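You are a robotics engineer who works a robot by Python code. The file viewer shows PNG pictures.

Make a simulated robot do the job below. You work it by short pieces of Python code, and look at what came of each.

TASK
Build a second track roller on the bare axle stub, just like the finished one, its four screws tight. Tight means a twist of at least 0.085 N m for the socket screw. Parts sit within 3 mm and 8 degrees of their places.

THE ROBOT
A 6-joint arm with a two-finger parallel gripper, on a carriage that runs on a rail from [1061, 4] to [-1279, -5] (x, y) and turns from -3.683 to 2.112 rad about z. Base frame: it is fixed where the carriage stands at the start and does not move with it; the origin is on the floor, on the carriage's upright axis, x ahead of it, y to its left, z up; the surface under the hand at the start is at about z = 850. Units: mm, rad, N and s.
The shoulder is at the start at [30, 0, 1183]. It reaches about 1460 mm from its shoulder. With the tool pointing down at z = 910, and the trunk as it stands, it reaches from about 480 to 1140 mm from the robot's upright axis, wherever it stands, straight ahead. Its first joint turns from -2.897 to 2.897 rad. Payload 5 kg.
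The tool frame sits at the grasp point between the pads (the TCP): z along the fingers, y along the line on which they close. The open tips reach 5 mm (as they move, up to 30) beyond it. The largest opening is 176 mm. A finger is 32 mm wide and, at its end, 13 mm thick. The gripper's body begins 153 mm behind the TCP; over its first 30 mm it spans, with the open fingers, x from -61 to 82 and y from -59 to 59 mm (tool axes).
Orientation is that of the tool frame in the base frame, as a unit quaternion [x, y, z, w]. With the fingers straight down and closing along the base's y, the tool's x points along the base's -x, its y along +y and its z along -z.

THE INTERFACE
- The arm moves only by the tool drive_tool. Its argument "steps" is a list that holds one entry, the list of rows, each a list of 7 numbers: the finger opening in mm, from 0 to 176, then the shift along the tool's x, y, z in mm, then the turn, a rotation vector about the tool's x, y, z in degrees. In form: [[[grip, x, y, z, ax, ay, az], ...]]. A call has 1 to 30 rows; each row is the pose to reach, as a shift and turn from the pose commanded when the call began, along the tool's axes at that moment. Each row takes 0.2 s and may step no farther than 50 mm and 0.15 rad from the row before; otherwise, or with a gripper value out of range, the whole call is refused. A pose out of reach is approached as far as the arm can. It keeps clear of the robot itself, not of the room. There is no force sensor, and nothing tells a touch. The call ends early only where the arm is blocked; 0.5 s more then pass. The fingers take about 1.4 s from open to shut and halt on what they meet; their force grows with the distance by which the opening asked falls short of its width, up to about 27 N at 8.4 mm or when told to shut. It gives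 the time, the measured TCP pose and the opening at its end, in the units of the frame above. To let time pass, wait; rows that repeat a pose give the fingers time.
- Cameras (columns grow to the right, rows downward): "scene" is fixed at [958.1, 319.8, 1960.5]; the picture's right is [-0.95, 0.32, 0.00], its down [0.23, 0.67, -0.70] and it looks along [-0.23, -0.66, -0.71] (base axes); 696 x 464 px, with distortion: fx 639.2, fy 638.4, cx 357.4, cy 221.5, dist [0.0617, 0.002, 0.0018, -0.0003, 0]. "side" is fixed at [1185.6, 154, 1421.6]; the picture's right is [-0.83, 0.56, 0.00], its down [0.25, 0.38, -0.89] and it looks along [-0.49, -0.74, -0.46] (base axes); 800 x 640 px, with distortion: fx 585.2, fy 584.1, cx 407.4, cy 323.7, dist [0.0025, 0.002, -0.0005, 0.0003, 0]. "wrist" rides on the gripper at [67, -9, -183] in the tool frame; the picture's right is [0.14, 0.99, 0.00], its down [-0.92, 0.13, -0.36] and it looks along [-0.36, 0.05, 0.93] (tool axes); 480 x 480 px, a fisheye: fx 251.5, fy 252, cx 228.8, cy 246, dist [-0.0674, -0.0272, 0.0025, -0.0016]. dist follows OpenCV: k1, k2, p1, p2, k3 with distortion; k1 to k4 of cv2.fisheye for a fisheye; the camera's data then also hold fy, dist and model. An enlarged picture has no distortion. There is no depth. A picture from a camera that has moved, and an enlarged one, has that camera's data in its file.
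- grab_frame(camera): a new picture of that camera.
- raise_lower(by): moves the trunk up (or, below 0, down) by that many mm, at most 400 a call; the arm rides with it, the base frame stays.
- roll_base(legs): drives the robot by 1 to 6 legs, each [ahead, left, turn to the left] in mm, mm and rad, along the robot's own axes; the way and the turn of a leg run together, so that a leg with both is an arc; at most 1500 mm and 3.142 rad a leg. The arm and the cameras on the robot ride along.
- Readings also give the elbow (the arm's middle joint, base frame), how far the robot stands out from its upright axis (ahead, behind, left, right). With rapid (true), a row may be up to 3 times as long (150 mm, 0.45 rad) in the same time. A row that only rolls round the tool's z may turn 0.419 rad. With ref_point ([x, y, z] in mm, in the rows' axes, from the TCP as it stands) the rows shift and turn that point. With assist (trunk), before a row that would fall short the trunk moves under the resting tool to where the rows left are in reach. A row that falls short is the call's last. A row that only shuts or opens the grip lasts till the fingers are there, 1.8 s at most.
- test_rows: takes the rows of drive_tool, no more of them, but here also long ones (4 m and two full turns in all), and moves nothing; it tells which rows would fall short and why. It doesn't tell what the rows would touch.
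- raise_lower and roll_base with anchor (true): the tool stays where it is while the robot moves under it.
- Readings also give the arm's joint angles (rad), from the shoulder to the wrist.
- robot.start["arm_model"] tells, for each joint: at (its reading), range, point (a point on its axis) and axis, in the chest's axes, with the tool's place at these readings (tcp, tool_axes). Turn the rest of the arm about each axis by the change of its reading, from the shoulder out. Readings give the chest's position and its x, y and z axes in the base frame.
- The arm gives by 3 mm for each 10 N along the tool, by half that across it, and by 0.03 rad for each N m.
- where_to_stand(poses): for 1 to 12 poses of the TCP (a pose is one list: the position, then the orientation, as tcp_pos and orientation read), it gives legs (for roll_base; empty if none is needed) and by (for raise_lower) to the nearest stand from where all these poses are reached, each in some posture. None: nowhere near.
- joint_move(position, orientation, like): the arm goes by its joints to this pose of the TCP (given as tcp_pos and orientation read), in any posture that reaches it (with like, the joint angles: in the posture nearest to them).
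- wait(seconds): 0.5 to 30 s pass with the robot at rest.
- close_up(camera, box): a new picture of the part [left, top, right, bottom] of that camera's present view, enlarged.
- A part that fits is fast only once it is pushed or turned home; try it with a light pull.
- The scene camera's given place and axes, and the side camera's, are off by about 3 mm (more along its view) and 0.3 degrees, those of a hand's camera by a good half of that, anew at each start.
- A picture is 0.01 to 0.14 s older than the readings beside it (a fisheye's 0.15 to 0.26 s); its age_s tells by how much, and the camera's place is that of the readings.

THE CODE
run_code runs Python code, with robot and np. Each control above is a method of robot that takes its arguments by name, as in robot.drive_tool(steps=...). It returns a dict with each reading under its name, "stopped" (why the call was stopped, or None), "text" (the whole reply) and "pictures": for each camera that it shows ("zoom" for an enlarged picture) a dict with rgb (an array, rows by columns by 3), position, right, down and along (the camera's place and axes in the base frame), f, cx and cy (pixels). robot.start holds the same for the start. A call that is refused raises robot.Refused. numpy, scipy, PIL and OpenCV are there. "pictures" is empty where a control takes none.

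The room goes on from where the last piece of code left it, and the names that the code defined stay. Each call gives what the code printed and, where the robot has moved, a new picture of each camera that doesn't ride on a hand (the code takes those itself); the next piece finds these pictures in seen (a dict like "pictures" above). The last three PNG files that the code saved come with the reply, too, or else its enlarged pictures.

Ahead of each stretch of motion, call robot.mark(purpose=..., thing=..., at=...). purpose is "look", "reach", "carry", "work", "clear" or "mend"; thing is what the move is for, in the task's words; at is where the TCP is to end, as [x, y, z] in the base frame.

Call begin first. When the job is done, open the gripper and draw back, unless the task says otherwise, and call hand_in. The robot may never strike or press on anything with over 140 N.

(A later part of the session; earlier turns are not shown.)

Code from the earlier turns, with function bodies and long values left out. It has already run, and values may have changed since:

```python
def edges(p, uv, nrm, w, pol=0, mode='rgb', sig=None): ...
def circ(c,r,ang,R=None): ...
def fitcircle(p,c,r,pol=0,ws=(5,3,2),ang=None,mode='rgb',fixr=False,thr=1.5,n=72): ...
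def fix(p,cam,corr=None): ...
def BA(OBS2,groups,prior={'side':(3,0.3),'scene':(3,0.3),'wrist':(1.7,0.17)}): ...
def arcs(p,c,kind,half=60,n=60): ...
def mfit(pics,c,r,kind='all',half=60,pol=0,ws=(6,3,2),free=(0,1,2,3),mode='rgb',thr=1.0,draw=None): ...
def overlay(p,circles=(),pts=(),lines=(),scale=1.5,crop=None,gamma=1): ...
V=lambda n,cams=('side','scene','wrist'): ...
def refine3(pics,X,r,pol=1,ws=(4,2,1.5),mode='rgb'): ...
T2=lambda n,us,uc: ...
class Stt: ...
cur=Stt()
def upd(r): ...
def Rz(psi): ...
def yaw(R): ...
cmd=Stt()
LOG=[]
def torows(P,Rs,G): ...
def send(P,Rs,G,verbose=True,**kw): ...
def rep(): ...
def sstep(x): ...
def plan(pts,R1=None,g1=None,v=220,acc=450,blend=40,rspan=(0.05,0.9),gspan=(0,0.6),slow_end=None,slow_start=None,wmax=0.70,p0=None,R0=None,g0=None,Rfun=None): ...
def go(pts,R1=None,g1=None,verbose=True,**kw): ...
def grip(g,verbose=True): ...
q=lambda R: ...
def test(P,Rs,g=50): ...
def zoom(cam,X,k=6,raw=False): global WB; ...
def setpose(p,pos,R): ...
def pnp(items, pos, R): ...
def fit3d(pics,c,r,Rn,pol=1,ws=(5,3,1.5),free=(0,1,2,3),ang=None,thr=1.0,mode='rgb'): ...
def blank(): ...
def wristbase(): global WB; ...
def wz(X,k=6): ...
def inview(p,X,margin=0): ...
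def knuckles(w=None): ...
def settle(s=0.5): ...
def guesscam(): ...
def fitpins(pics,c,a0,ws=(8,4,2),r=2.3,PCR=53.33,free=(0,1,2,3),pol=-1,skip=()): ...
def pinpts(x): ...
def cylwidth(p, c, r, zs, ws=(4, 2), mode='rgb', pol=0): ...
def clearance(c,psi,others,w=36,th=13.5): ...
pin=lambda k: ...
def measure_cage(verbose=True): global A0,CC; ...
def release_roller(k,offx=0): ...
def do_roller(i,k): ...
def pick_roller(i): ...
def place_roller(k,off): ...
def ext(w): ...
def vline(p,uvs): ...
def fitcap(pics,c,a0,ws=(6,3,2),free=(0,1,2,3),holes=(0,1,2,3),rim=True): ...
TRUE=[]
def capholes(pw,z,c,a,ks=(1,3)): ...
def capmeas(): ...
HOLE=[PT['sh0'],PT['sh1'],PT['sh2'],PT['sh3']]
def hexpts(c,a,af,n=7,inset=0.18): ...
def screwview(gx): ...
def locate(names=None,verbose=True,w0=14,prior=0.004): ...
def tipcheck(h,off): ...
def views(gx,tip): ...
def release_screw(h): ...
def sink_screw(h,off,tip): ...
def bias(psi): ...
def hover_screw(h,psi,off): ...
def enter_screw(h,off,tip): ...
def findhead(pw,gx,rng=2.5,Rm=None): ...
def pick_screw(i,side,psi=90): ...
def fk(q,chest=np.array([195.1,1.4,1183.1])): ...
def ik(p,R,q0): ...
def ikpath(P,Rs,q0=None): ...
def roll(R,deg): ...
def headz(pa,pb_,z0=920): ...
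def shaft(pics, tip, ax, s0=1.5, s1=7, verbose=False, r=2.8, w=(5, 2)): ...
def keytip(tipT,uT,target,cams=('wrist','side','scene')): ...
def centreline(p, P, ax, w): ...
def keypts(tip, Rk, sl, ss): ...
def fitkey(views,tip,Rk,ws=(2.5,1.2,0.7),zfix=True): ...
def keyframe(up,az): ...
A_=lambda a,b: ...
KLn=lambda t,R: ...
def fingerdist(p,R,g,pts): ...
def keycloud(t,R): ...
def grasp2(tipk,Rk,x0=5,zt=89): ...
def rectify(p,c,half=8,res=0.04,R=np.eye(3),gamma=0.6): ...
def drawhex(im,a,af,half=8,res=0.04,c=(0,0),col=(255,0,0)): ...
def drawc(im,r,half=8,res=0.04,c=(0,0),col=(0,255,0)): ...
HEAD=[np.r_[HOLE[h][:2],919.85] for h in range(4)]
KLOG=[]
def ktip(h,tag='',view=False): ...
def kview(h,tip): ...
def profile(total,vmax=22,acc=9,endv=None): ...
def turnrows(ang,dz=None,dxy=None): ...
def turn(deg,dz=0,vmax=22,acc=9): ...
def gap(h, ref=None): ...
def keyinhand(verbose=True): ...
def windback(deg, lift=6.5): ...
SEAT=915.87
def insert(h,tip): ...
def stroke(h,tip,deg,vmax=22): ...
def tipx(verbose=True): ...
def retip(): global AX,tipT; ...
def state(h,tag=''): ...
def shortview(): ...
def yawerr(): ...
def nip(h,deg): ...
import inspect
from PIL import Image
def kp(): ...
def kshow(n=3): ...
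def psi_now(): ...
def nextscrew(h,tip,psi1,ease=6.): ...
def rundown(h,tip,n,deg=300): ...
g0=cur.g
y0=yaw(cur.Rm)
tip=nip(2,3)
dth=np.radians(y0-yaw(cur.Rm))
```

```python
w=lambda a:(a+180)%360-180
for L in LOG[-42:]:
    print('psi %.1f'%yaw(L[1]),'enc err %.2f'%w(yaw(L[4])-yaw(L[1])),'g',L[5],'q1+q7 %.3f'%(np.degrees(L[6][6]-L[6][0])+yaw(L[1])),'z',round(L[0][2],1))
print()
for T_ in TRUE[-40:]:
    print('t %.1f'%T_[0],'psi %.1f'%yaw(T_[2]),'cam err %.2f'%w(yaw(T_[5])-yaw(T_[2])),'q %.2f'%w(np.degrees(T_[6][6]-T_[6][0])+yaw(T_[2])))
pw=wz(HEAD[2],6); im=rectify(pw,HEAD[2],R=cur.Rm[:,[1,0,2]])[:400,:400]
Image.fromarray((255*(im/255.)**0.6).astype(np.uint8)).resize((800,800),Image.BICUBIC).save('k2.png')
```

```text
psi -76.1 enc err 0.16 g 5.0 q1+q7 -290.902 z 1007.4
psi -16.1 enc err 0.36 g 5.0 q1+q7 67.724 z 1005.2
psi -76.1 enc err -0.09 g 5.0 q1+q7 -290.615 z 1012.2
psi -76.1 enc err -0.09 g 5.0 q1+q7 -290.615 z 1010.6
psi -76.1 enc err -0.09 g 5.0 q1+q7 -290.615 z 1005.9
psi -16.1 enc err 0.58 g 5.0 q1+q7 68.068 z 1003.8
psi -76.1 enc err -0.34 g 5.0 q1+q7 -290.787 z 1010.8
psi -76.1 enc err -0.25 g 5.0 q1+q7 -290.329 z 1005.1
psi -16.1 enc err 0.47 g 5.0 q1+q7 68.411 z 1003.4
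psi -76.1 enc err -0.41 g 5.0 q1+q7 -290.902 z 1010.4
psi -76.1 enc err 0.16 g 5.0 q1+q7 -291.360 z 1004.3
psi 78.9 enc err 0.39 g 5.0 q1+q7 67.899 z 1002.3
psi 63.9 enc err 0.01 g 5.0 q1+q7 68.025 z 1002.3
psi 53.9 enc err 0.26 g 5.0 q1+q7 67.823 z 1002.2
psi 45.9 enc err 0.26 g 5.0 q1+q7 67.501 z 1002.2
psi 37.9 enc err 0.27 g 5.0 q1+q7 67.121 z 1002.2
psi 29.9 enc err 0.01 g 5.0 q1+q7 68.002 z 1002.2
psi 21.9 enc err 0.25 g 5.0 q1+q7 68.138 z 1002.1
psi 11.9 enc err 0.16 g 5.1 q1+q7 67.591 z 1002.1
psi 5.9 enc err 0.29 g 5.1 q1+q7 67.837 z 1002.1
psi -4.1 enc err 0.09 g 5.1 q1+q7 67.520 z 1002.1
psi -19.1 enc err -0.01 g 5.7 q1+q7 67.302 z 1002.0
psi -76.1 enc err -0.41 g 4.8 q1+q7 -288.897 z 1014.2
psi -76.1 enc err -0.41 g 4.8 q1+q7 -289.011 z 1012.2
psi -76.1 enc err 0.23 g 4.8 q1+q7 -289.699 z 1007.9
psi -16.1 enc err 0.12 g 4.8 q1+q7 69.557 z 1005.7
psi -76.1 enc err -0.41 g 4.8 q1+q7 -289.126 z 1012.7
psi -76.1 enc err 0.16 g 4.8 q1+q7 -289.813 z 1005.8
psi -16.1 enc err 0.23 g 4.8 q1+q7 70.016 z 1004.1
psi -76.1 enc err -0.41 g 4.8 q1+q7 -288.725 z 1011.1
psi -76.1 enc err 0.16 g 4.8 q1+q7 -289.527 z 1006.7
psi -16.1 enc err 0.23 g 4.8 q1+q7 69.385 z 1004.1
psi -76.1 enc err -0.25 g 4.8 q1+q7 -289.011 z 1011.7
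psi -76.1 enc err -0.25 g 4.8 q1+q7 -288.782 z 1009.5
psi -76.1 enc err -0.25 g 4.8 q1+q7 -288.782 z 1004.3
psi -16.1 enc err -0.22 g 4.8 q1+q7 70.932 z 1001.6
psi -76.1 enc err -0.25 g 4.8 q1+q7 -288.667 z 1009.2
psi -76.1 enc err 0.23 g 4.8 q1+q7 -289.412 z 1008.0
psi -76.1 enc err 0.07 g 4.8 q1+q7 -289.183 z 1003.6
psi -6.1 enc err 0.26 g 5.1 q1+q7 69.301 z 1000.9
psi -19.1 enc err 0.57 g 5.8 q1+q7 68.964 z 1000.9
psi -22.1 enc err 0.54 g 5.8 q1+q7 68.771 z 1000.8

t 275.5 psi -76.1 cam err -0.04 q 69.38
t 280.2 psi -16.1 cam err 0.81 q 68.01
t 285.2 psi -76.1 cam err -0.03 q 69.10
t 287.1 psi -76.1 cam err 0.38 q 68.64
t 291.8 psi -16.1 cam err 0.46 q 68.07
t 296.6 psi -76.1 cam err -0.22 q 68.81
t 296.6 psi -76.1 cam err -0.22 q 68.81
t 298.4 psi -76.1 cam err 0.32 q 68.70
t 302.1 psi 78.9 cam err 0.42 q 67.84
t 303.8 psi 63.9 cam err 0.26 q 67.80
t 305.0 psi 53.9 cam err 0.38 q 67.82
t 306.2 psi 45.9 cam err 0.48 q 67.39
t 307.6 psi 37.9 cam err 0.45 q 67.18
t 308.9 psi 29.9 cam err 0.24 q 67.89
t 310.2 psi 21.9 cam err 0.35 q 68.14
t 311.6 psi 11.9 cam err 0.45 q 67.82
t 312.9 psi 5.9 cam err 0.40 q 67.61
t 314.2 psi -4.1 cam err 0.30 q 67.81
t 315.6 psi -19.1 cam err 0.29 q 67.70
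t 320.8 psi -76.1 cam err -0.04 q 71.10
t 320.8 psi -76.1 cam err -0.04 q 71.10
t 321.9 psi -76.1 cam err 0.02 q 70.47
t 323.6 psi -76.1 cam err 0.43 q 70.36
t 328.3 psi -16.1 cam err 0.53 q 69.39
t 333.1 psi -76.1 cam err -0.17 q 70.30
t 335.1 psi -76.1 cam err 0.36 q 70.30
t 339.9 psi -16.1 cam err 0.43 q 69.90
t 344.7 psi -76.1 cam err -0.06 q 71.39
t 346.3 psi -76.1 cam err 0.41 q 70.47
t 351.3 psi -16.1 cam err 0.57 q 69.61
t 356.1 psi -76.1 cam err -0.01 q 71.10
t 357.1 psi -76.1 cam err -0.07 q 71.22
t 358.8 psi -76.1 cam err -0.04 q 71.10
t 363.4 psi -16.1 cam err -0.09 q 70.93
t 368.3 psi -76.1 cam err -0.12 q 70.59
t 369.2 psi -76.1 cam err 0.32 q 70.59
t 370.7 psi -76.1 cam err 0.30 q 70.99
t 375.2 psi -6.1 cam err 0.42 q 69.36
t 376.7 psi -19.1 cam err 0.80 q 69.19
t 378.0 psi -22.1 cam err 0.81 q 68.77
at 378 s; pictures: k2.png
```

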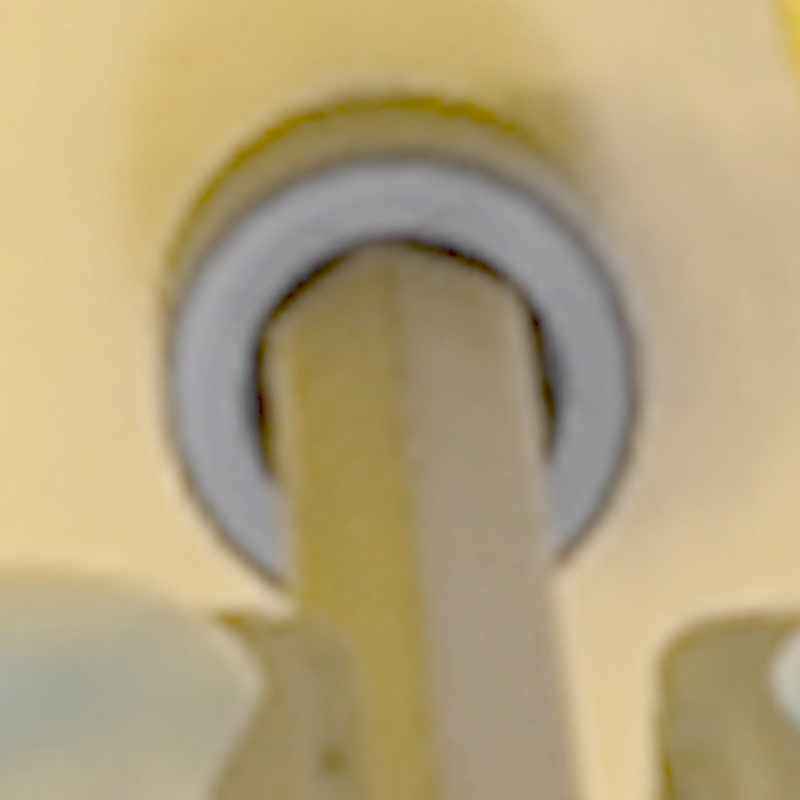

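```python
g0=cur.g; y0=yaw(cur.Rm)
tip=nip(2,10); kp(); kshow()
dth=np.radians(y0-yaw(cur.Rm)); print('turned %.2f deg, opening +%.2f, lever %.1f mm, twist >= %.2f N m'%(np.degrees(dth),cur.g-g0,(cur.g-g0)/dth,27e-3*(cur.g-g0)/dth))
pw=wz(HEAD[2],6); im2=rectify(pw,HEAD[2],R=cur.Rm[:,[1,0,2]])[:400,:400]
Image.fromarray((255*(np.hstack([im,im2])/255.)**0.6).astype(np.uint8)).resize((1400,700),Image.BICUBIC).save('k2.png')
```

```text
nip psi -32.1 tip-head [ 1.43  0.86 -4.35] tip-nominal [0.4  2.99 0.35] yaw err 0.93 g 5.9 n 14
   head [915.8  915.84] left deg -18 q7 2.719
turned 9.88 deg, opening +0.10, lever 0.6 mm, twist >= 0.02 N m
at 379 s; pictures: scene, side, k.png, k2.png
```

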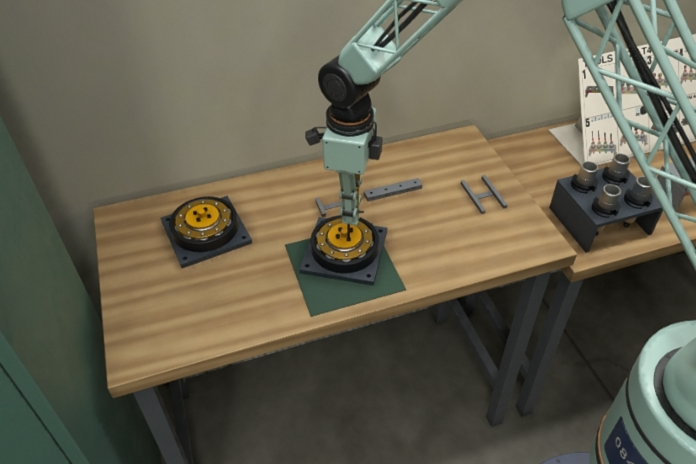

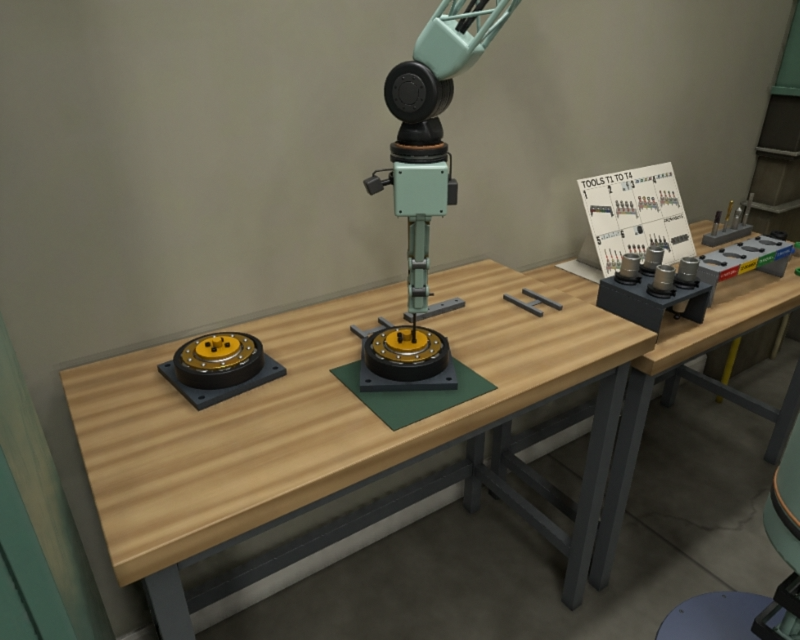

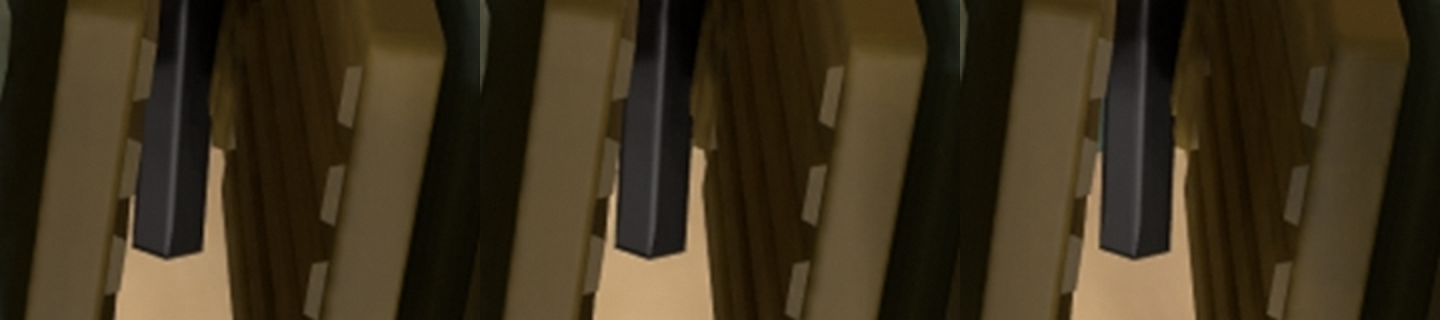

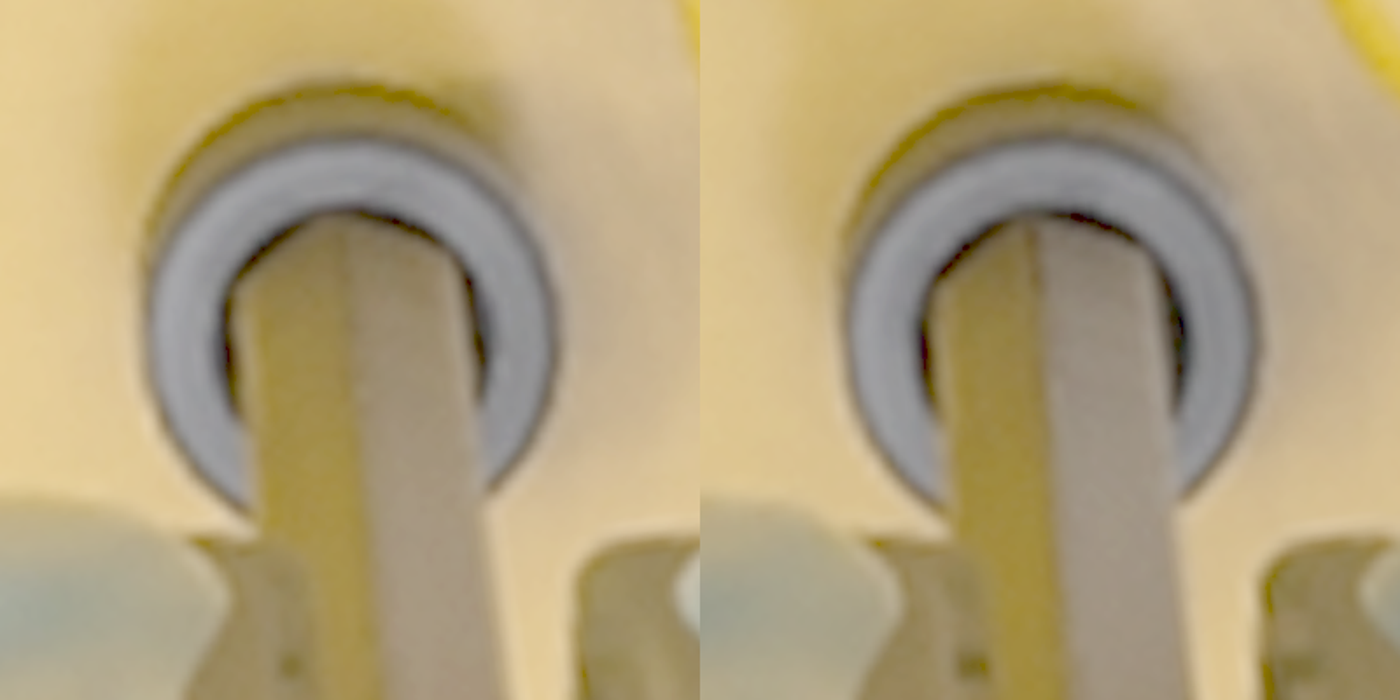

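```python
import types
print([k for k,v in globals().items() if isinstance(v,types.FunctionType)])
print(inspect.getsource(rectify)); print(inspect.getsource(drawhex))
ims=[]
for h in range(4):
    row=[]
    for cam in ('wrist','scene','side'):
        p=wz(HEAD[h],6) if cam=='wrist' else zoom(cam,HEAD[h])
        row.append(rectify(p,HEAD[h])[:400,:400][40:360,40:360])
    ims.append(np.vstack(row))
Image.fromarray((255*(np.hstack(ims)/255.)**0.6).astype(np.uint8)).save('k2.png')
```

```text
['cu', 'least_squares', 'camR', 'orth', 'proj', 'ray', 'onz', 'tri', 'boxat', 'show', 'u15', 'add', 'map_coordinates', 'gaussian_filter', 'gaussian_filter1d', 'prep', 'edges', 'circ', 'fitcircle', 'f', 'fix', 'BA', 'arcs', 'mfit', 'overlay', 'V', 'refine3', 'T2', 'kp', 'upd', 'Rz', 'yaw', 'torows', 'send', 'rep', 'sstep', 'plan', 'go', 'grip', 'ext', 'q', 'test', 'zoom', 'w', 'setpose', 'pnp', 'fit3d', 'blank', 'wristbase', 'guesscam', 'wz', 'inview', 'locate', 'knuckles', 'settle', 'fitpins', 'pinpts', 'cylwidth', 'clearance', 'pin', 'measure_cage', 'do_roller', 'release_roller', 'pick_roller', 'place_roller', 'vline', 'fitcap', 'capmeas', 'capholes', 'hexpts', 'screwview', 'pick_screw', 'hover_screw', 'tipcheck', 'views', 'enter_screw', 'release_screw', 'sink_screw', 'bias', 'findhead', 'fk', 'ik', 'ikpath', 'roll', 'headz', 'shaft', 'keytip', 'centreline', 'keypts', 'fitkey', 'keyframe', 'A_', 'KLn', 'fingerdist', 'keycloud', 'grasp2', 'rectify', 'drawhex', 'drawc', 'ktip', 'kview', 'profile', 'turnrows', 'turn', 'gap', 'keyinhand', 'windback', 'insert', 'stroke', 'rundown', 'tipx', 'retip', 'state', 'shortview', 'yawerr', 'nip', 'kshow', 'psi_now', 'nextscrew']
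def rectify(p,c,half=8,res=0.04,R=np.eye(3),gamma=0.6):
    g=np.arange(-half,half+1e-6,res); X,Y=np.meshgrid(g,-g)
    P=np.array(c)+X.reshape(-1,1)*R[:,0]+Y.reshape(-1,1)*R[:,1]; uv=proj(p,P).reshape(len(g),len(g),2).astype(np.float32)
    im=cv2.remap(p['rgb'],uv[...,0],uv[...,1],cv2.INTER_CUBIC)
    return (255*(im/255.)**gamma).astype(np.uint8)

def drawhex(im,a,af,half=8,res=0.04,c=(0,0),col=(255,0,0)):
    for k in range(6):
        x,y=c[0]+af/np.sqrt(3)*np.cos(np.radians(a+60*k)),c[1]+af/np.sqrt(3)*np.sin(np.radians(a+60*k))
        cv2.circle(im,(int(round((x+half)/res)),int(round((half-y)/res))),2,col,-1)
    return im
at 379 s; pictures: k2.png
```

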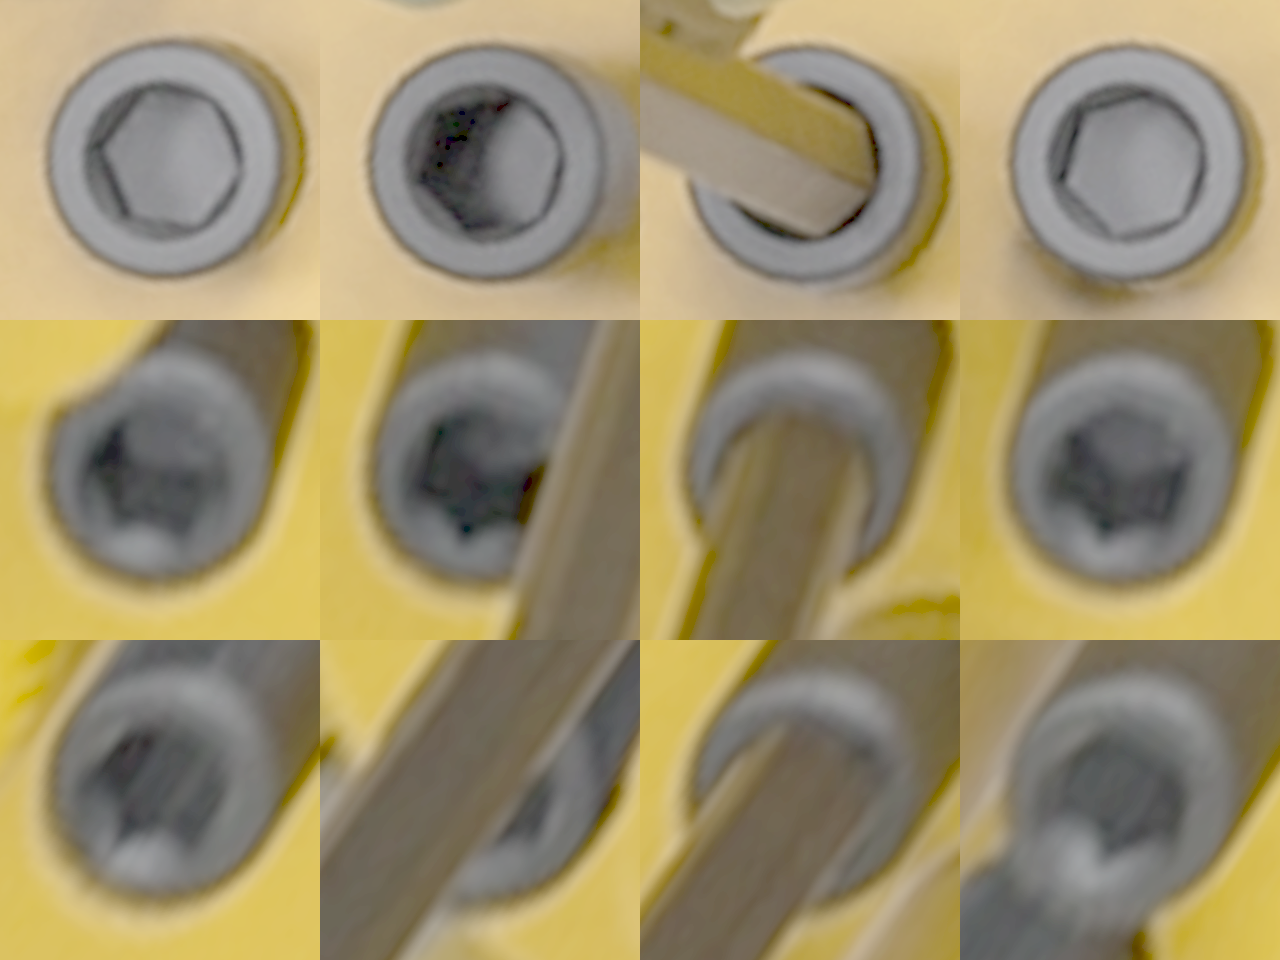

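```python
print([j['range'] for j in robot.start['arm_model']['joints']] if isinstance(robot.start['arm_model'],dict) and 'joints' in robot.start['arm_model'] else robot.start['arm_model'])
# refine the centres of the two remaining heads from the hand camera
for h in (1,3):
    HEAD[h][2]=gap(h).mean(); f_=fitcircle(wz(HEAD[h],6),HEAD[h],4.7,1,ws=(6,3,2),mode='rgb'); print(h,HEAD[h],None if not f_ else (f_['c'],f_['r'],f_['rms'],f_['n']))
tipT=np.array([6.9,0.15,89.7]); AX=np.array([5.5,0.05,0])
OFF=np.array([-0.5,2.2,-0.6])
P,Rs,G=nextscrew(1,tip,253.9,ease=10.)
for p,R in zip(P,Rs): print(np.round(p+R@tipT+OFF,1),round(yaw(R),1))
print([(round(k[2],1),k[5]) for k in KLOG[:12]])
```

```text
{'at': [1.04842, 0.52517, 0.0, 1.6057, -0.00017, 1.01072, -1.04842], 'range': [[-2.86234, 2.86234], [-1.46608, 2.05949], [0.0, 0.0], [0.03491, 2.56563], [-2.86234, 2.86234], [-2.00713, 2.00713], [-3.00197, 3.00197]], 'point': [[30.0, 0.0, -178.0], [30.0, 0.0, 0.0], [78.8, -84.7, 168.6], [211.9, -316.0, 539.5], [287.5, -447.3, 497.6], [422.7, -682.1, 327.7], [422.7, -682.1, 257.7]], 'axis': [[0.0, 0.0, -1.0], [0.8666, 0.499, 0.0], [0.0, 0.0, 0.0], [0.8666, 0.499, 0.0], [0.4227, -0.7342, -0.5312], [0.8666, 0.499, -0.0001], [-0.0001, 0.0, -1.0]], 'slides': [False, False, False, False, False, False, False], 'tcp': [422.7, -682.1, -5.3], 'tool_axes': [[-1.0, 0.0, 0.0001], [0.0, 1.0, 0.0], [-0.0001, 0.0, -1.0]]}
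1 [ 644.37 -630.95  919.87] (array([ 644.66, -631.07,  919.87]), np.float64(4.895916543300128), 0.10451776224139596, 72)
3 [ 679.24 -622.32  919.92] (array([ 679.74, -622.9 ,  919.92]), np.float64(5.29862151587784), 0.27370207482878767, 72)
[ 657.7 -608.6  910.5] -26.1
[ 657.7 -608.5  910.5] -22.1
[ 657.7 -608.5  913.5] -22.1
[ 657.7 -608.5  917.5] -22.1
[ 657.8 -608.2  921.1] -10.6
[ 657.8 -607.7  924.7] 12.4
[ 657.5 -607.4  928.3] 35.4
[ 656.1 -609.   930. ] 58.4
[ 653.7 -612.2  930. ] 81.4
[ 651.  -616.3  930. ] 104.4
[ 648.2 -620.8  930. ] 127.4
[ 645.7 -625.   930. ] 150.4
[ 644.  -628.3  930. ] 173.4
[ 643.5 -629.9  929.7] -163.6
[ 643.7 -630.4  927.5] -140.6
[ 644.1 -630.8  924.8] -117.6
[ 644.4 -630.9  923.5] -106.1
[(np.float64(-76.1), array([-0.44,  3.14, -0.93])), (np.float64(-76.1), array([-0.34,  2.69, -0.68])), (np.float64(-76.1), array([-0.33,  3.01, -0.88])), (np.float64(-76.1), array([-0.44,  2.73, -0.35])), (np.float64(163.9), array([ 0.61,  1.19, -0.46])), (np.float64(-16.1), array([-1.34,  1.63, -0.55])), (np.float64(-76.1), array([-0.42,  2.74, -1.56])), (np.float64(-76.1), array([-0.3 ,  2.58, -1.79])), (np.float64(-16.1), array([-0.96,  1.51, -1.51])), (np.float64(-76.1), array([-0.07,  1.89, -1.67])), (np.float64(-76.1), array([-0.62,  2.49, -0.83])), (np.float64(-76.1), array([-0.5 ,  2.01, -1.27]))]
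at 379 s; pictures: 2986_zoom.png, 2987_zoom.png, 2988_zoom.png
```

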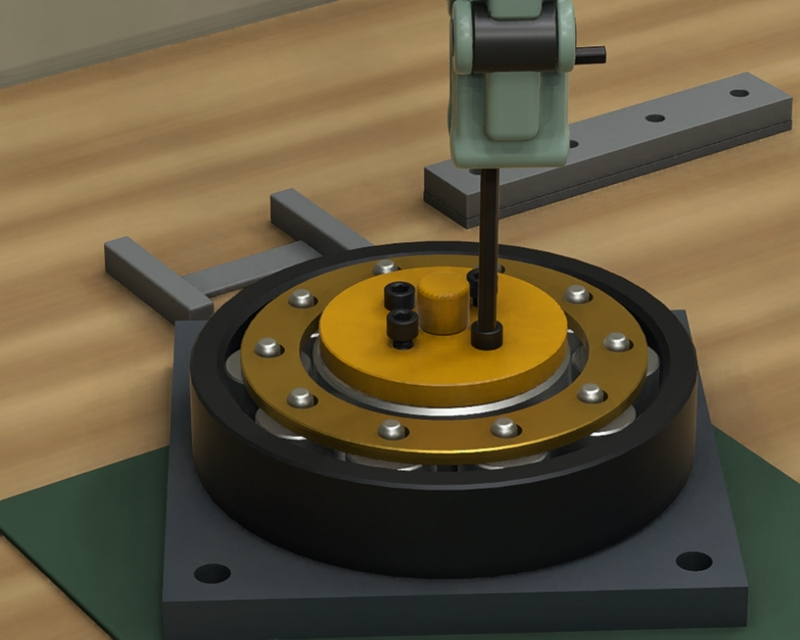

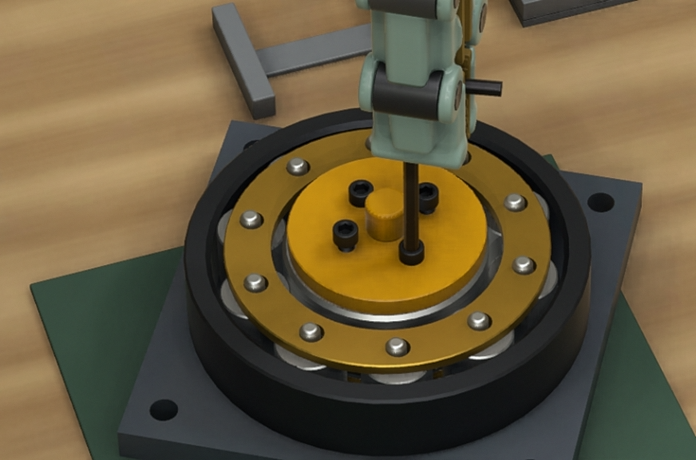

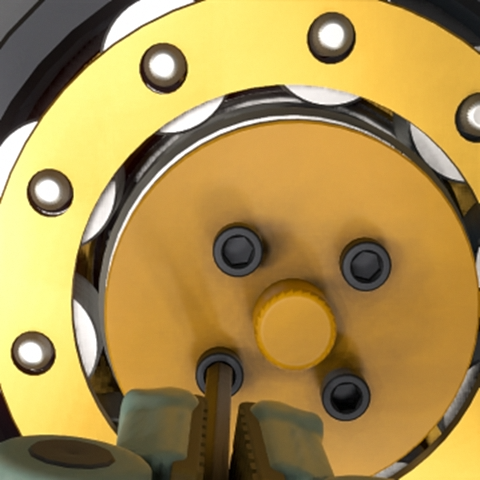

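```python
for h in (1,3): HEAD[h][:2]=np.array(HOLE[h][:2])+[0.12,-0.08]
P,Rs,G=nextscrew(1,tip,253.9,ease=10.)
send(P,Rs,G,verbose=False,rapid=True); settle()
tip=ktip(1,'hover'); tip=retip(); print('tipT',tipT,'tip-head',tip-HEAD[1],cur.q)
im=keyinhand()
kp(); kshow()
Image.fromarray(kview(1,tip)).save('k2.png')
print([gap(h) for h in range(4)])
```

```text
hover psi -106.1 tip-head [0.86 0.3  3.1 ] tip-nominal [ 0.36  2.5  -1.1 ] yaw err -0.06 g 4.8 n 10
  tip dx -0.22 score 0.56
tipT [ 6.83  0.15 89.7 ] tip-head [0.88 0.37 3.1 ] [0.979, 0.634, 0.0, 1.817, -0.002, 0.689, -2.269]
key fit: n [(44, 0), (0, 0), (24, 0)] med 0.026 tip [ 645.39 -630.23  922.97] up [0.16 0.14] short az 73.8
key in tool: tip [ 6.41  0.25 89.7 ] axis deg [ 0.26 -0.19]
[array([915.76, 915.86]), array([919.83, 919.87]), array([915.84, 915.9 ]), array([919.7 , 919.98])]
at 384 s; pictures: scene, side, k.png, k2.png
```

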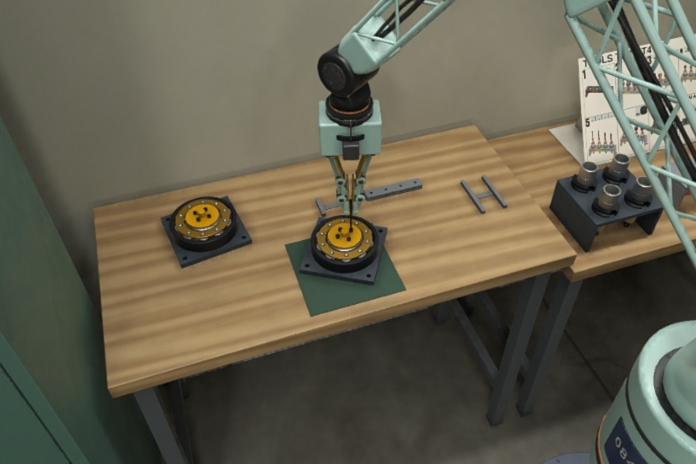

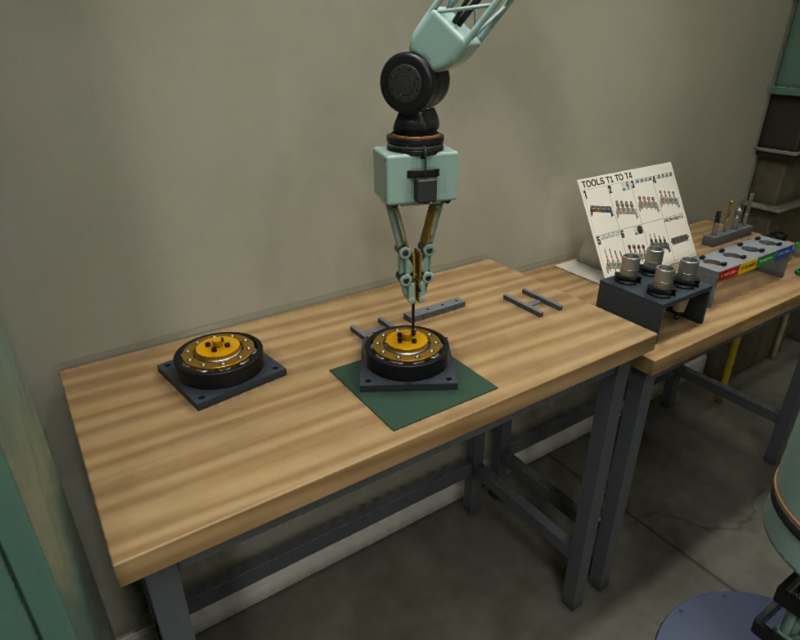

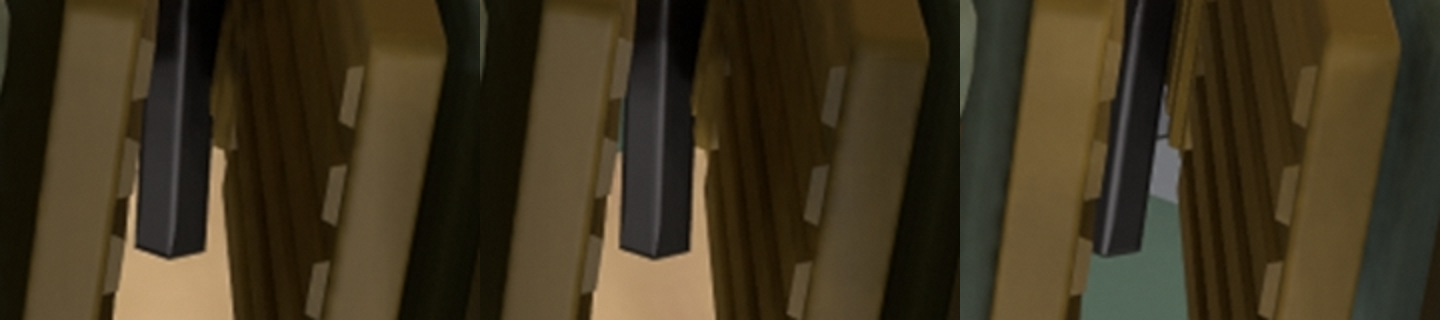

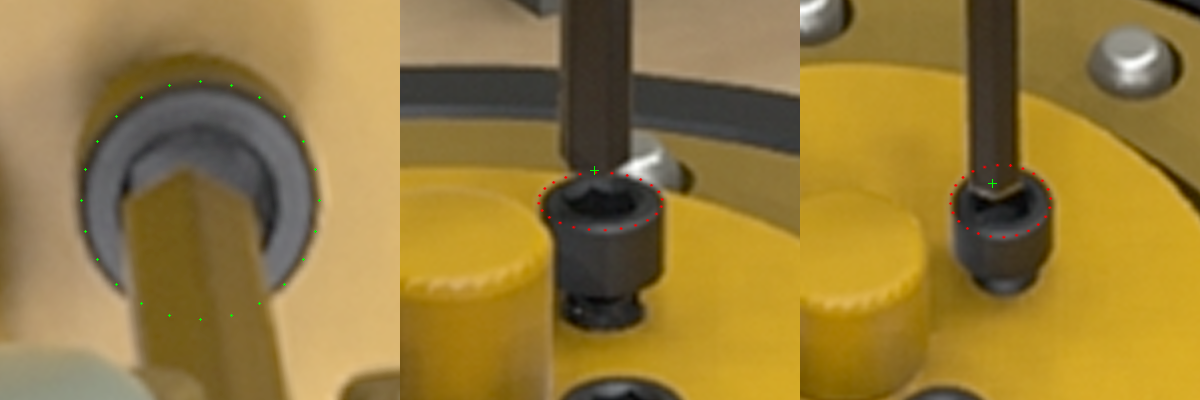

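```python
HEAD[1][2]=919.86; HEAD[1][1]+=0.15
tipT=np.array([6.65,0.15,89.7]); AX=np.array([5.3,0.05,0])
robot.mark(purpose='work',thing='socket screw',at=[float(x) for x in cmd.p+[0,0,-7]])
tip=cur.pm+cur.Rm@tipT
tip=insert(1,tip); tip,s=stroke(1,tip,270); assert 0.55<s<0.9
kp()
windback(300,7.6); settle(); tip=ktip(1,'back'); tip=retip()
tip=rundown(1,tip,1)
print(tipT,tip-HEAD[1]); kshow()
Image.fromarray(kview(1,tip)).save('k2.png')
```

```text
re-aim psi -106.1 tip-head [0.12 0.54 1.1 ] tip-nominal [ 0.34  2.99 -1.  ] yaw err 0.22 g 4.8 n 12
 in psi -106.1 tip-head [-0.1  -0.11 -1.49] tip-nominal [0.23 2.8  0.4 ] yaw err 0.23 g 4.8 n 10
 ease psi -106.1 tip-head [ 0.   -0.01 -2.3 ] tip-nominal [ 0.2   2.76 -0.41] yaw err 0.23 g 4.8 n 11
stroke psi -16.1 tip-head [ 0.71 -0.4  -4.56] tip-nominal [-0.83  1.57 -0.4 ] yaw err 0.52 g 4.8 n 14
   head [919.15 919.11] sank 0.73 left deg 1174
back psi -76.1 tip-head [ 0.32 -0.03  2.4 ] tip-nominal [-0.18  2.8  -1.04] yaw err -0.15 g 4.8 n 13
  tip dx -0.88 score 0.50
 in psi -76.1 tip-head [ 0.05 -0.01 -2.67] tip-nominal [-0.15  2.69 -0.8 ] yaw err 0.27 g 4.8 n 13
stroke psi -16.1 tip-head [ 0.69 -0.21 -4.46] tip-nominal [-0.59  1.59 -0.68] yaw err 0.76 g 4.8 n 14
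   head [918.28 918.4 ] sank 0.79 left deg 888
back psi -76.1 tip-head [ 0.26 -0.1   2.02] tip-nominal [ 0.06  2.6  -1.79] yaw err -0.07 g 4.8 n 13
  tip dx -0.82 score 0.55
[ 5.25  0.15 89.7 ] [0.1  0.55 2.02]
at 408 s; pictures: scene, side, k.png, k2.png
```

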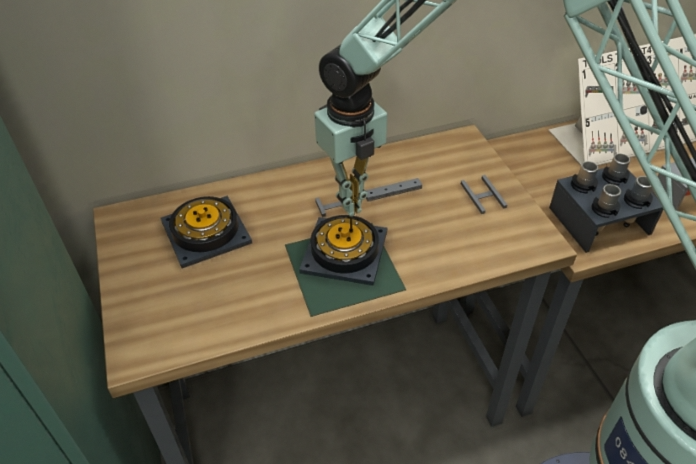

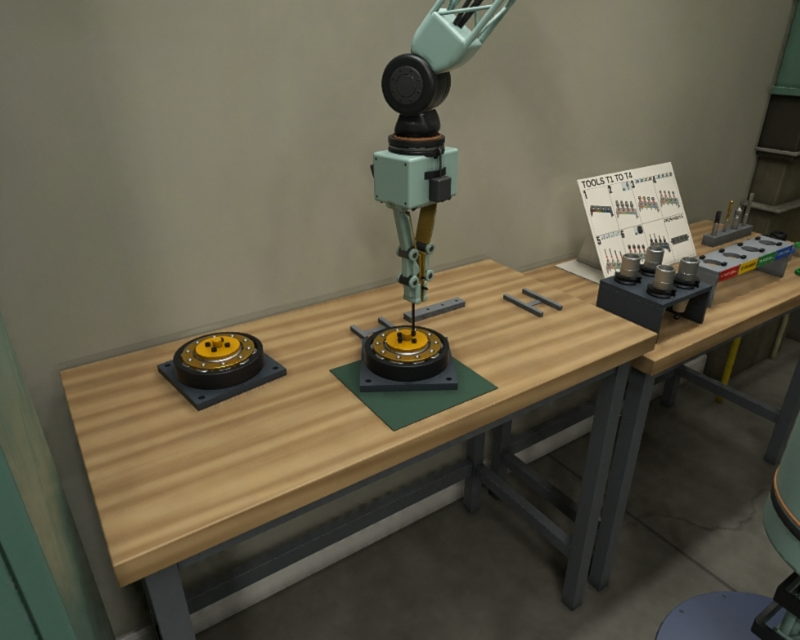

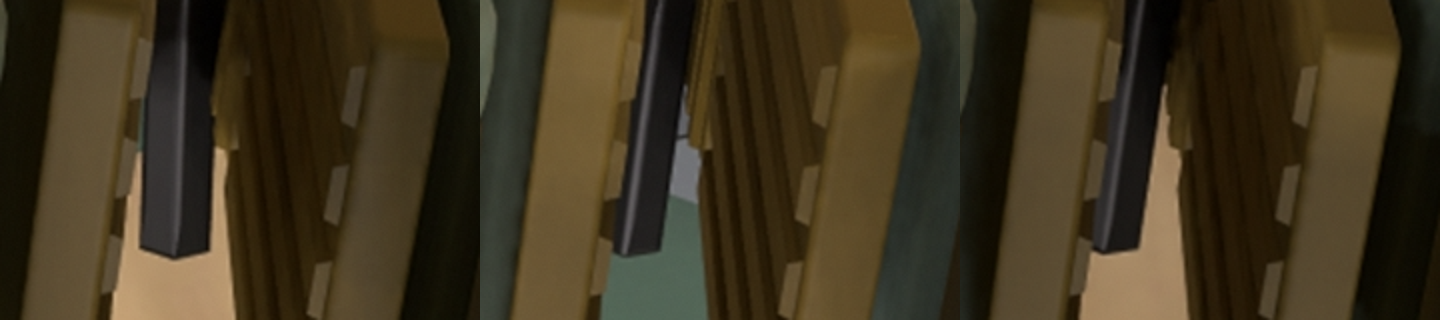

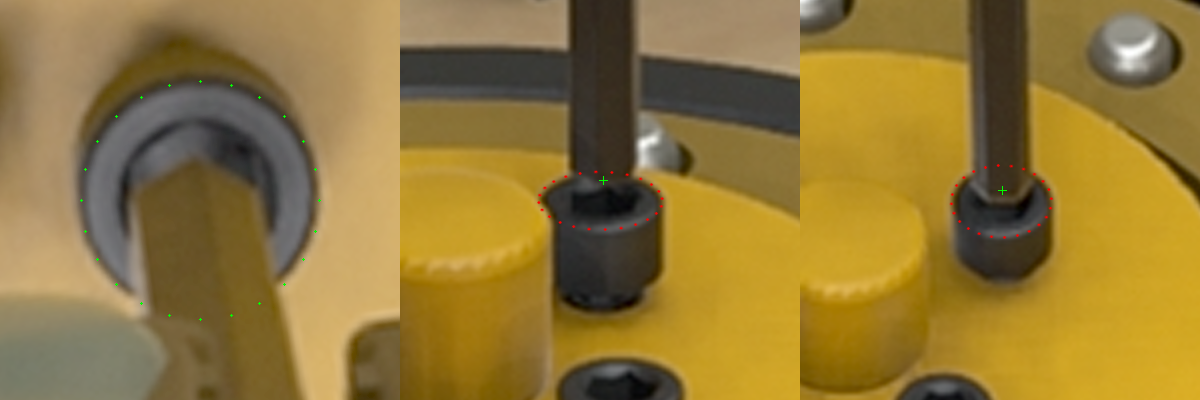

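```python
DXY=np.array([-0.45,0.1])
def stroke(h,tip,deg,vmax=22):
    e=HEAD[h]-tip; ang=profile(deg,vmax,9); a=np.r_[0,ang]
    d0=(e[2]-4.1-0.45); dz=np.r_[d0*0.7,d0-ang/360.]
    dxy=np.clip((a-120)/180.,0,1.15)[:,None]*DXY
    P,Rs,G=turnrows(a,dz,dxy); send(P,Rs,G,verbose=False,rapid=True); settle()
    z0=HEAD[h][2]; HEAD[h][2]=z0-deg/360.; z=gap(h); HEAD[h][2]=z.mean(); tip=ktip(h,'stroke'); print('   head',z,'sank %.2f'%(z0-z.mean()),'left deg %.0f'%((z.mean()-SEAT)*360))
    return tip,z0-z.mean()
def windback(deg,lift=6.5):
    ang=profile(-deg,24,12); a=np.r_[0,0,ang]; dz=np.r_[0.45*lift,0.95*lift,np.full(len(ang),lift)]
    dxy=np.clip(-a/180.,0,1)[:,None]*-DXY
    P,Rs,G=turnrows(a,dz,dxy); send(P,Rs,G,verbose=False,rapid=True)
tip=rundown(1,tip,2)
print(tipT,tip-HEAD[1])
Image.fromarray(kview(1,tip)).save('k2.png')
```

```text
in psi -76.1 tip-head [-0.08 -0.12 -1.84] tip-nominal [-0.03  2.4  -0.74] yaw err 0.42 g 4.8 n 12
stroke psi -16.1 tip-head [ 0.05  0.01 -4.37] tip-nominal [-0.53  1.53 -0.56] yaw err 0.64 g 4.8 n 13
   head [917.44 917.56] sank 0.83 left deg 588
back psi -76.1 tip-head [0.24 0.38 3.55] tip-nominal [ 0.29  2.9  -0.24] yaw err -0.17 g 4.8 n 12
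  tip dx -0.22 score 0.56
 in psi -76.1 tip-head [-0.16  0.16 -2.93] tip-nominal [ 0.09  2.99 -0.27] yaw err 0.40 g 4.8 n 13
stroke psi -16.1 tip-head [-0.62 -0.25 -4.64] tip-nominal [-0.99  1.58 -0.33] yaw err 0.65 g 4.8 n 13
   head [916.65 916.75] sank 0.80 left deg 299
back psi -76.1 tip-head [-1.28 -0.18  2.08] tip-nominal [-1.03  2.65 -1.2 ] yaw err -0.09 g 4.8 n 13
  tip dx 0.36 score 0.60
[ 5.69  0.15 89.7 ] [-1.16 -0.67  2.08]
at 431 s; pictures: scene, side, k2.png
```

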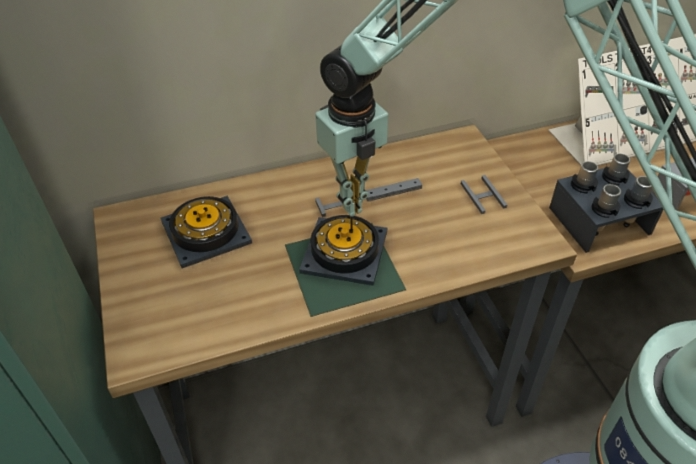

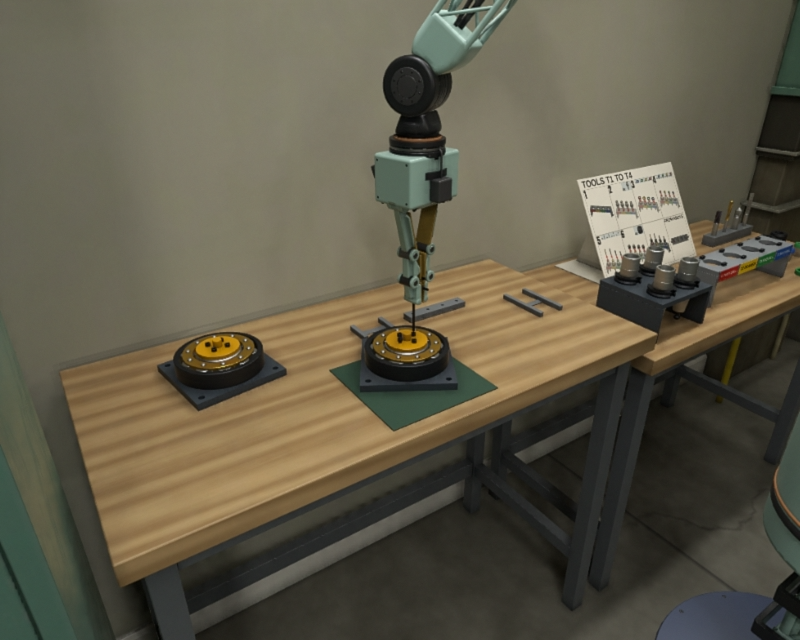

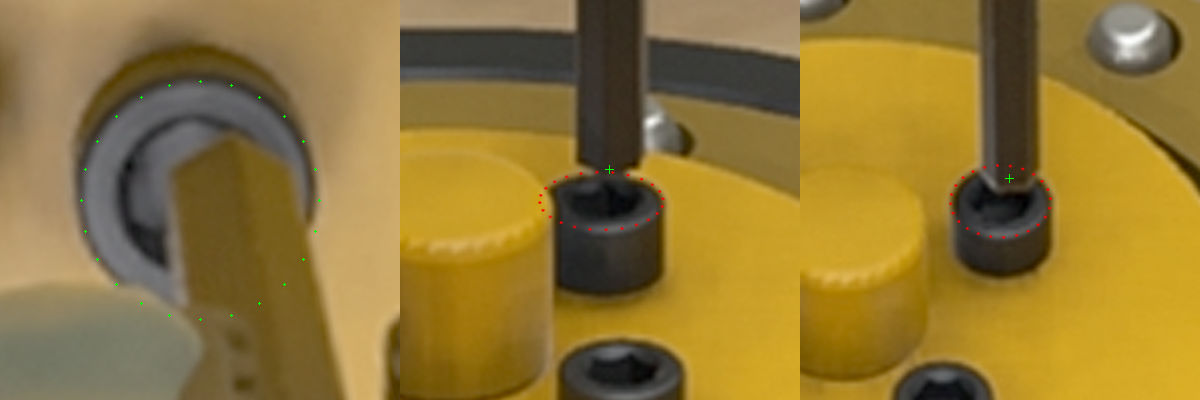

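```python
DXY=np.array([-0.3,0.0])
tip=insert(1,tip); tip,s=stroke(1,tip,329); kp(); kshow(); print(cur.q)
Image.fromarray(kview(1,tip)).save('k2.png')
```

```text
re-aim psi -76.1 tip-head [ 0.56 -0.25  0.97] tip-nominal [-0.29  2.5  -1.23] yaw err 0.39 g 4.8 n 12
 in psi -76.1 tip-head [-0.   -0.04 -2.4 ] tip-nominal [-0.37  2.5  -0.74] yaw err 0.38 g 4.8 n 13
stroke psi -45.1 tip-head [ 0.25  0.57 -4.37] tip-nominal [-0.46  2.79 -0.54] yaw err 0.73 g 5.3 n 11
   head [915.77 915.85] sank 0.89 left deg -23
[0.99, 0.646, 0.0, 1.824, 0.009, 0.672, 2.922]
at 439 s; pictures: scene, side, k.png, k2.png
```

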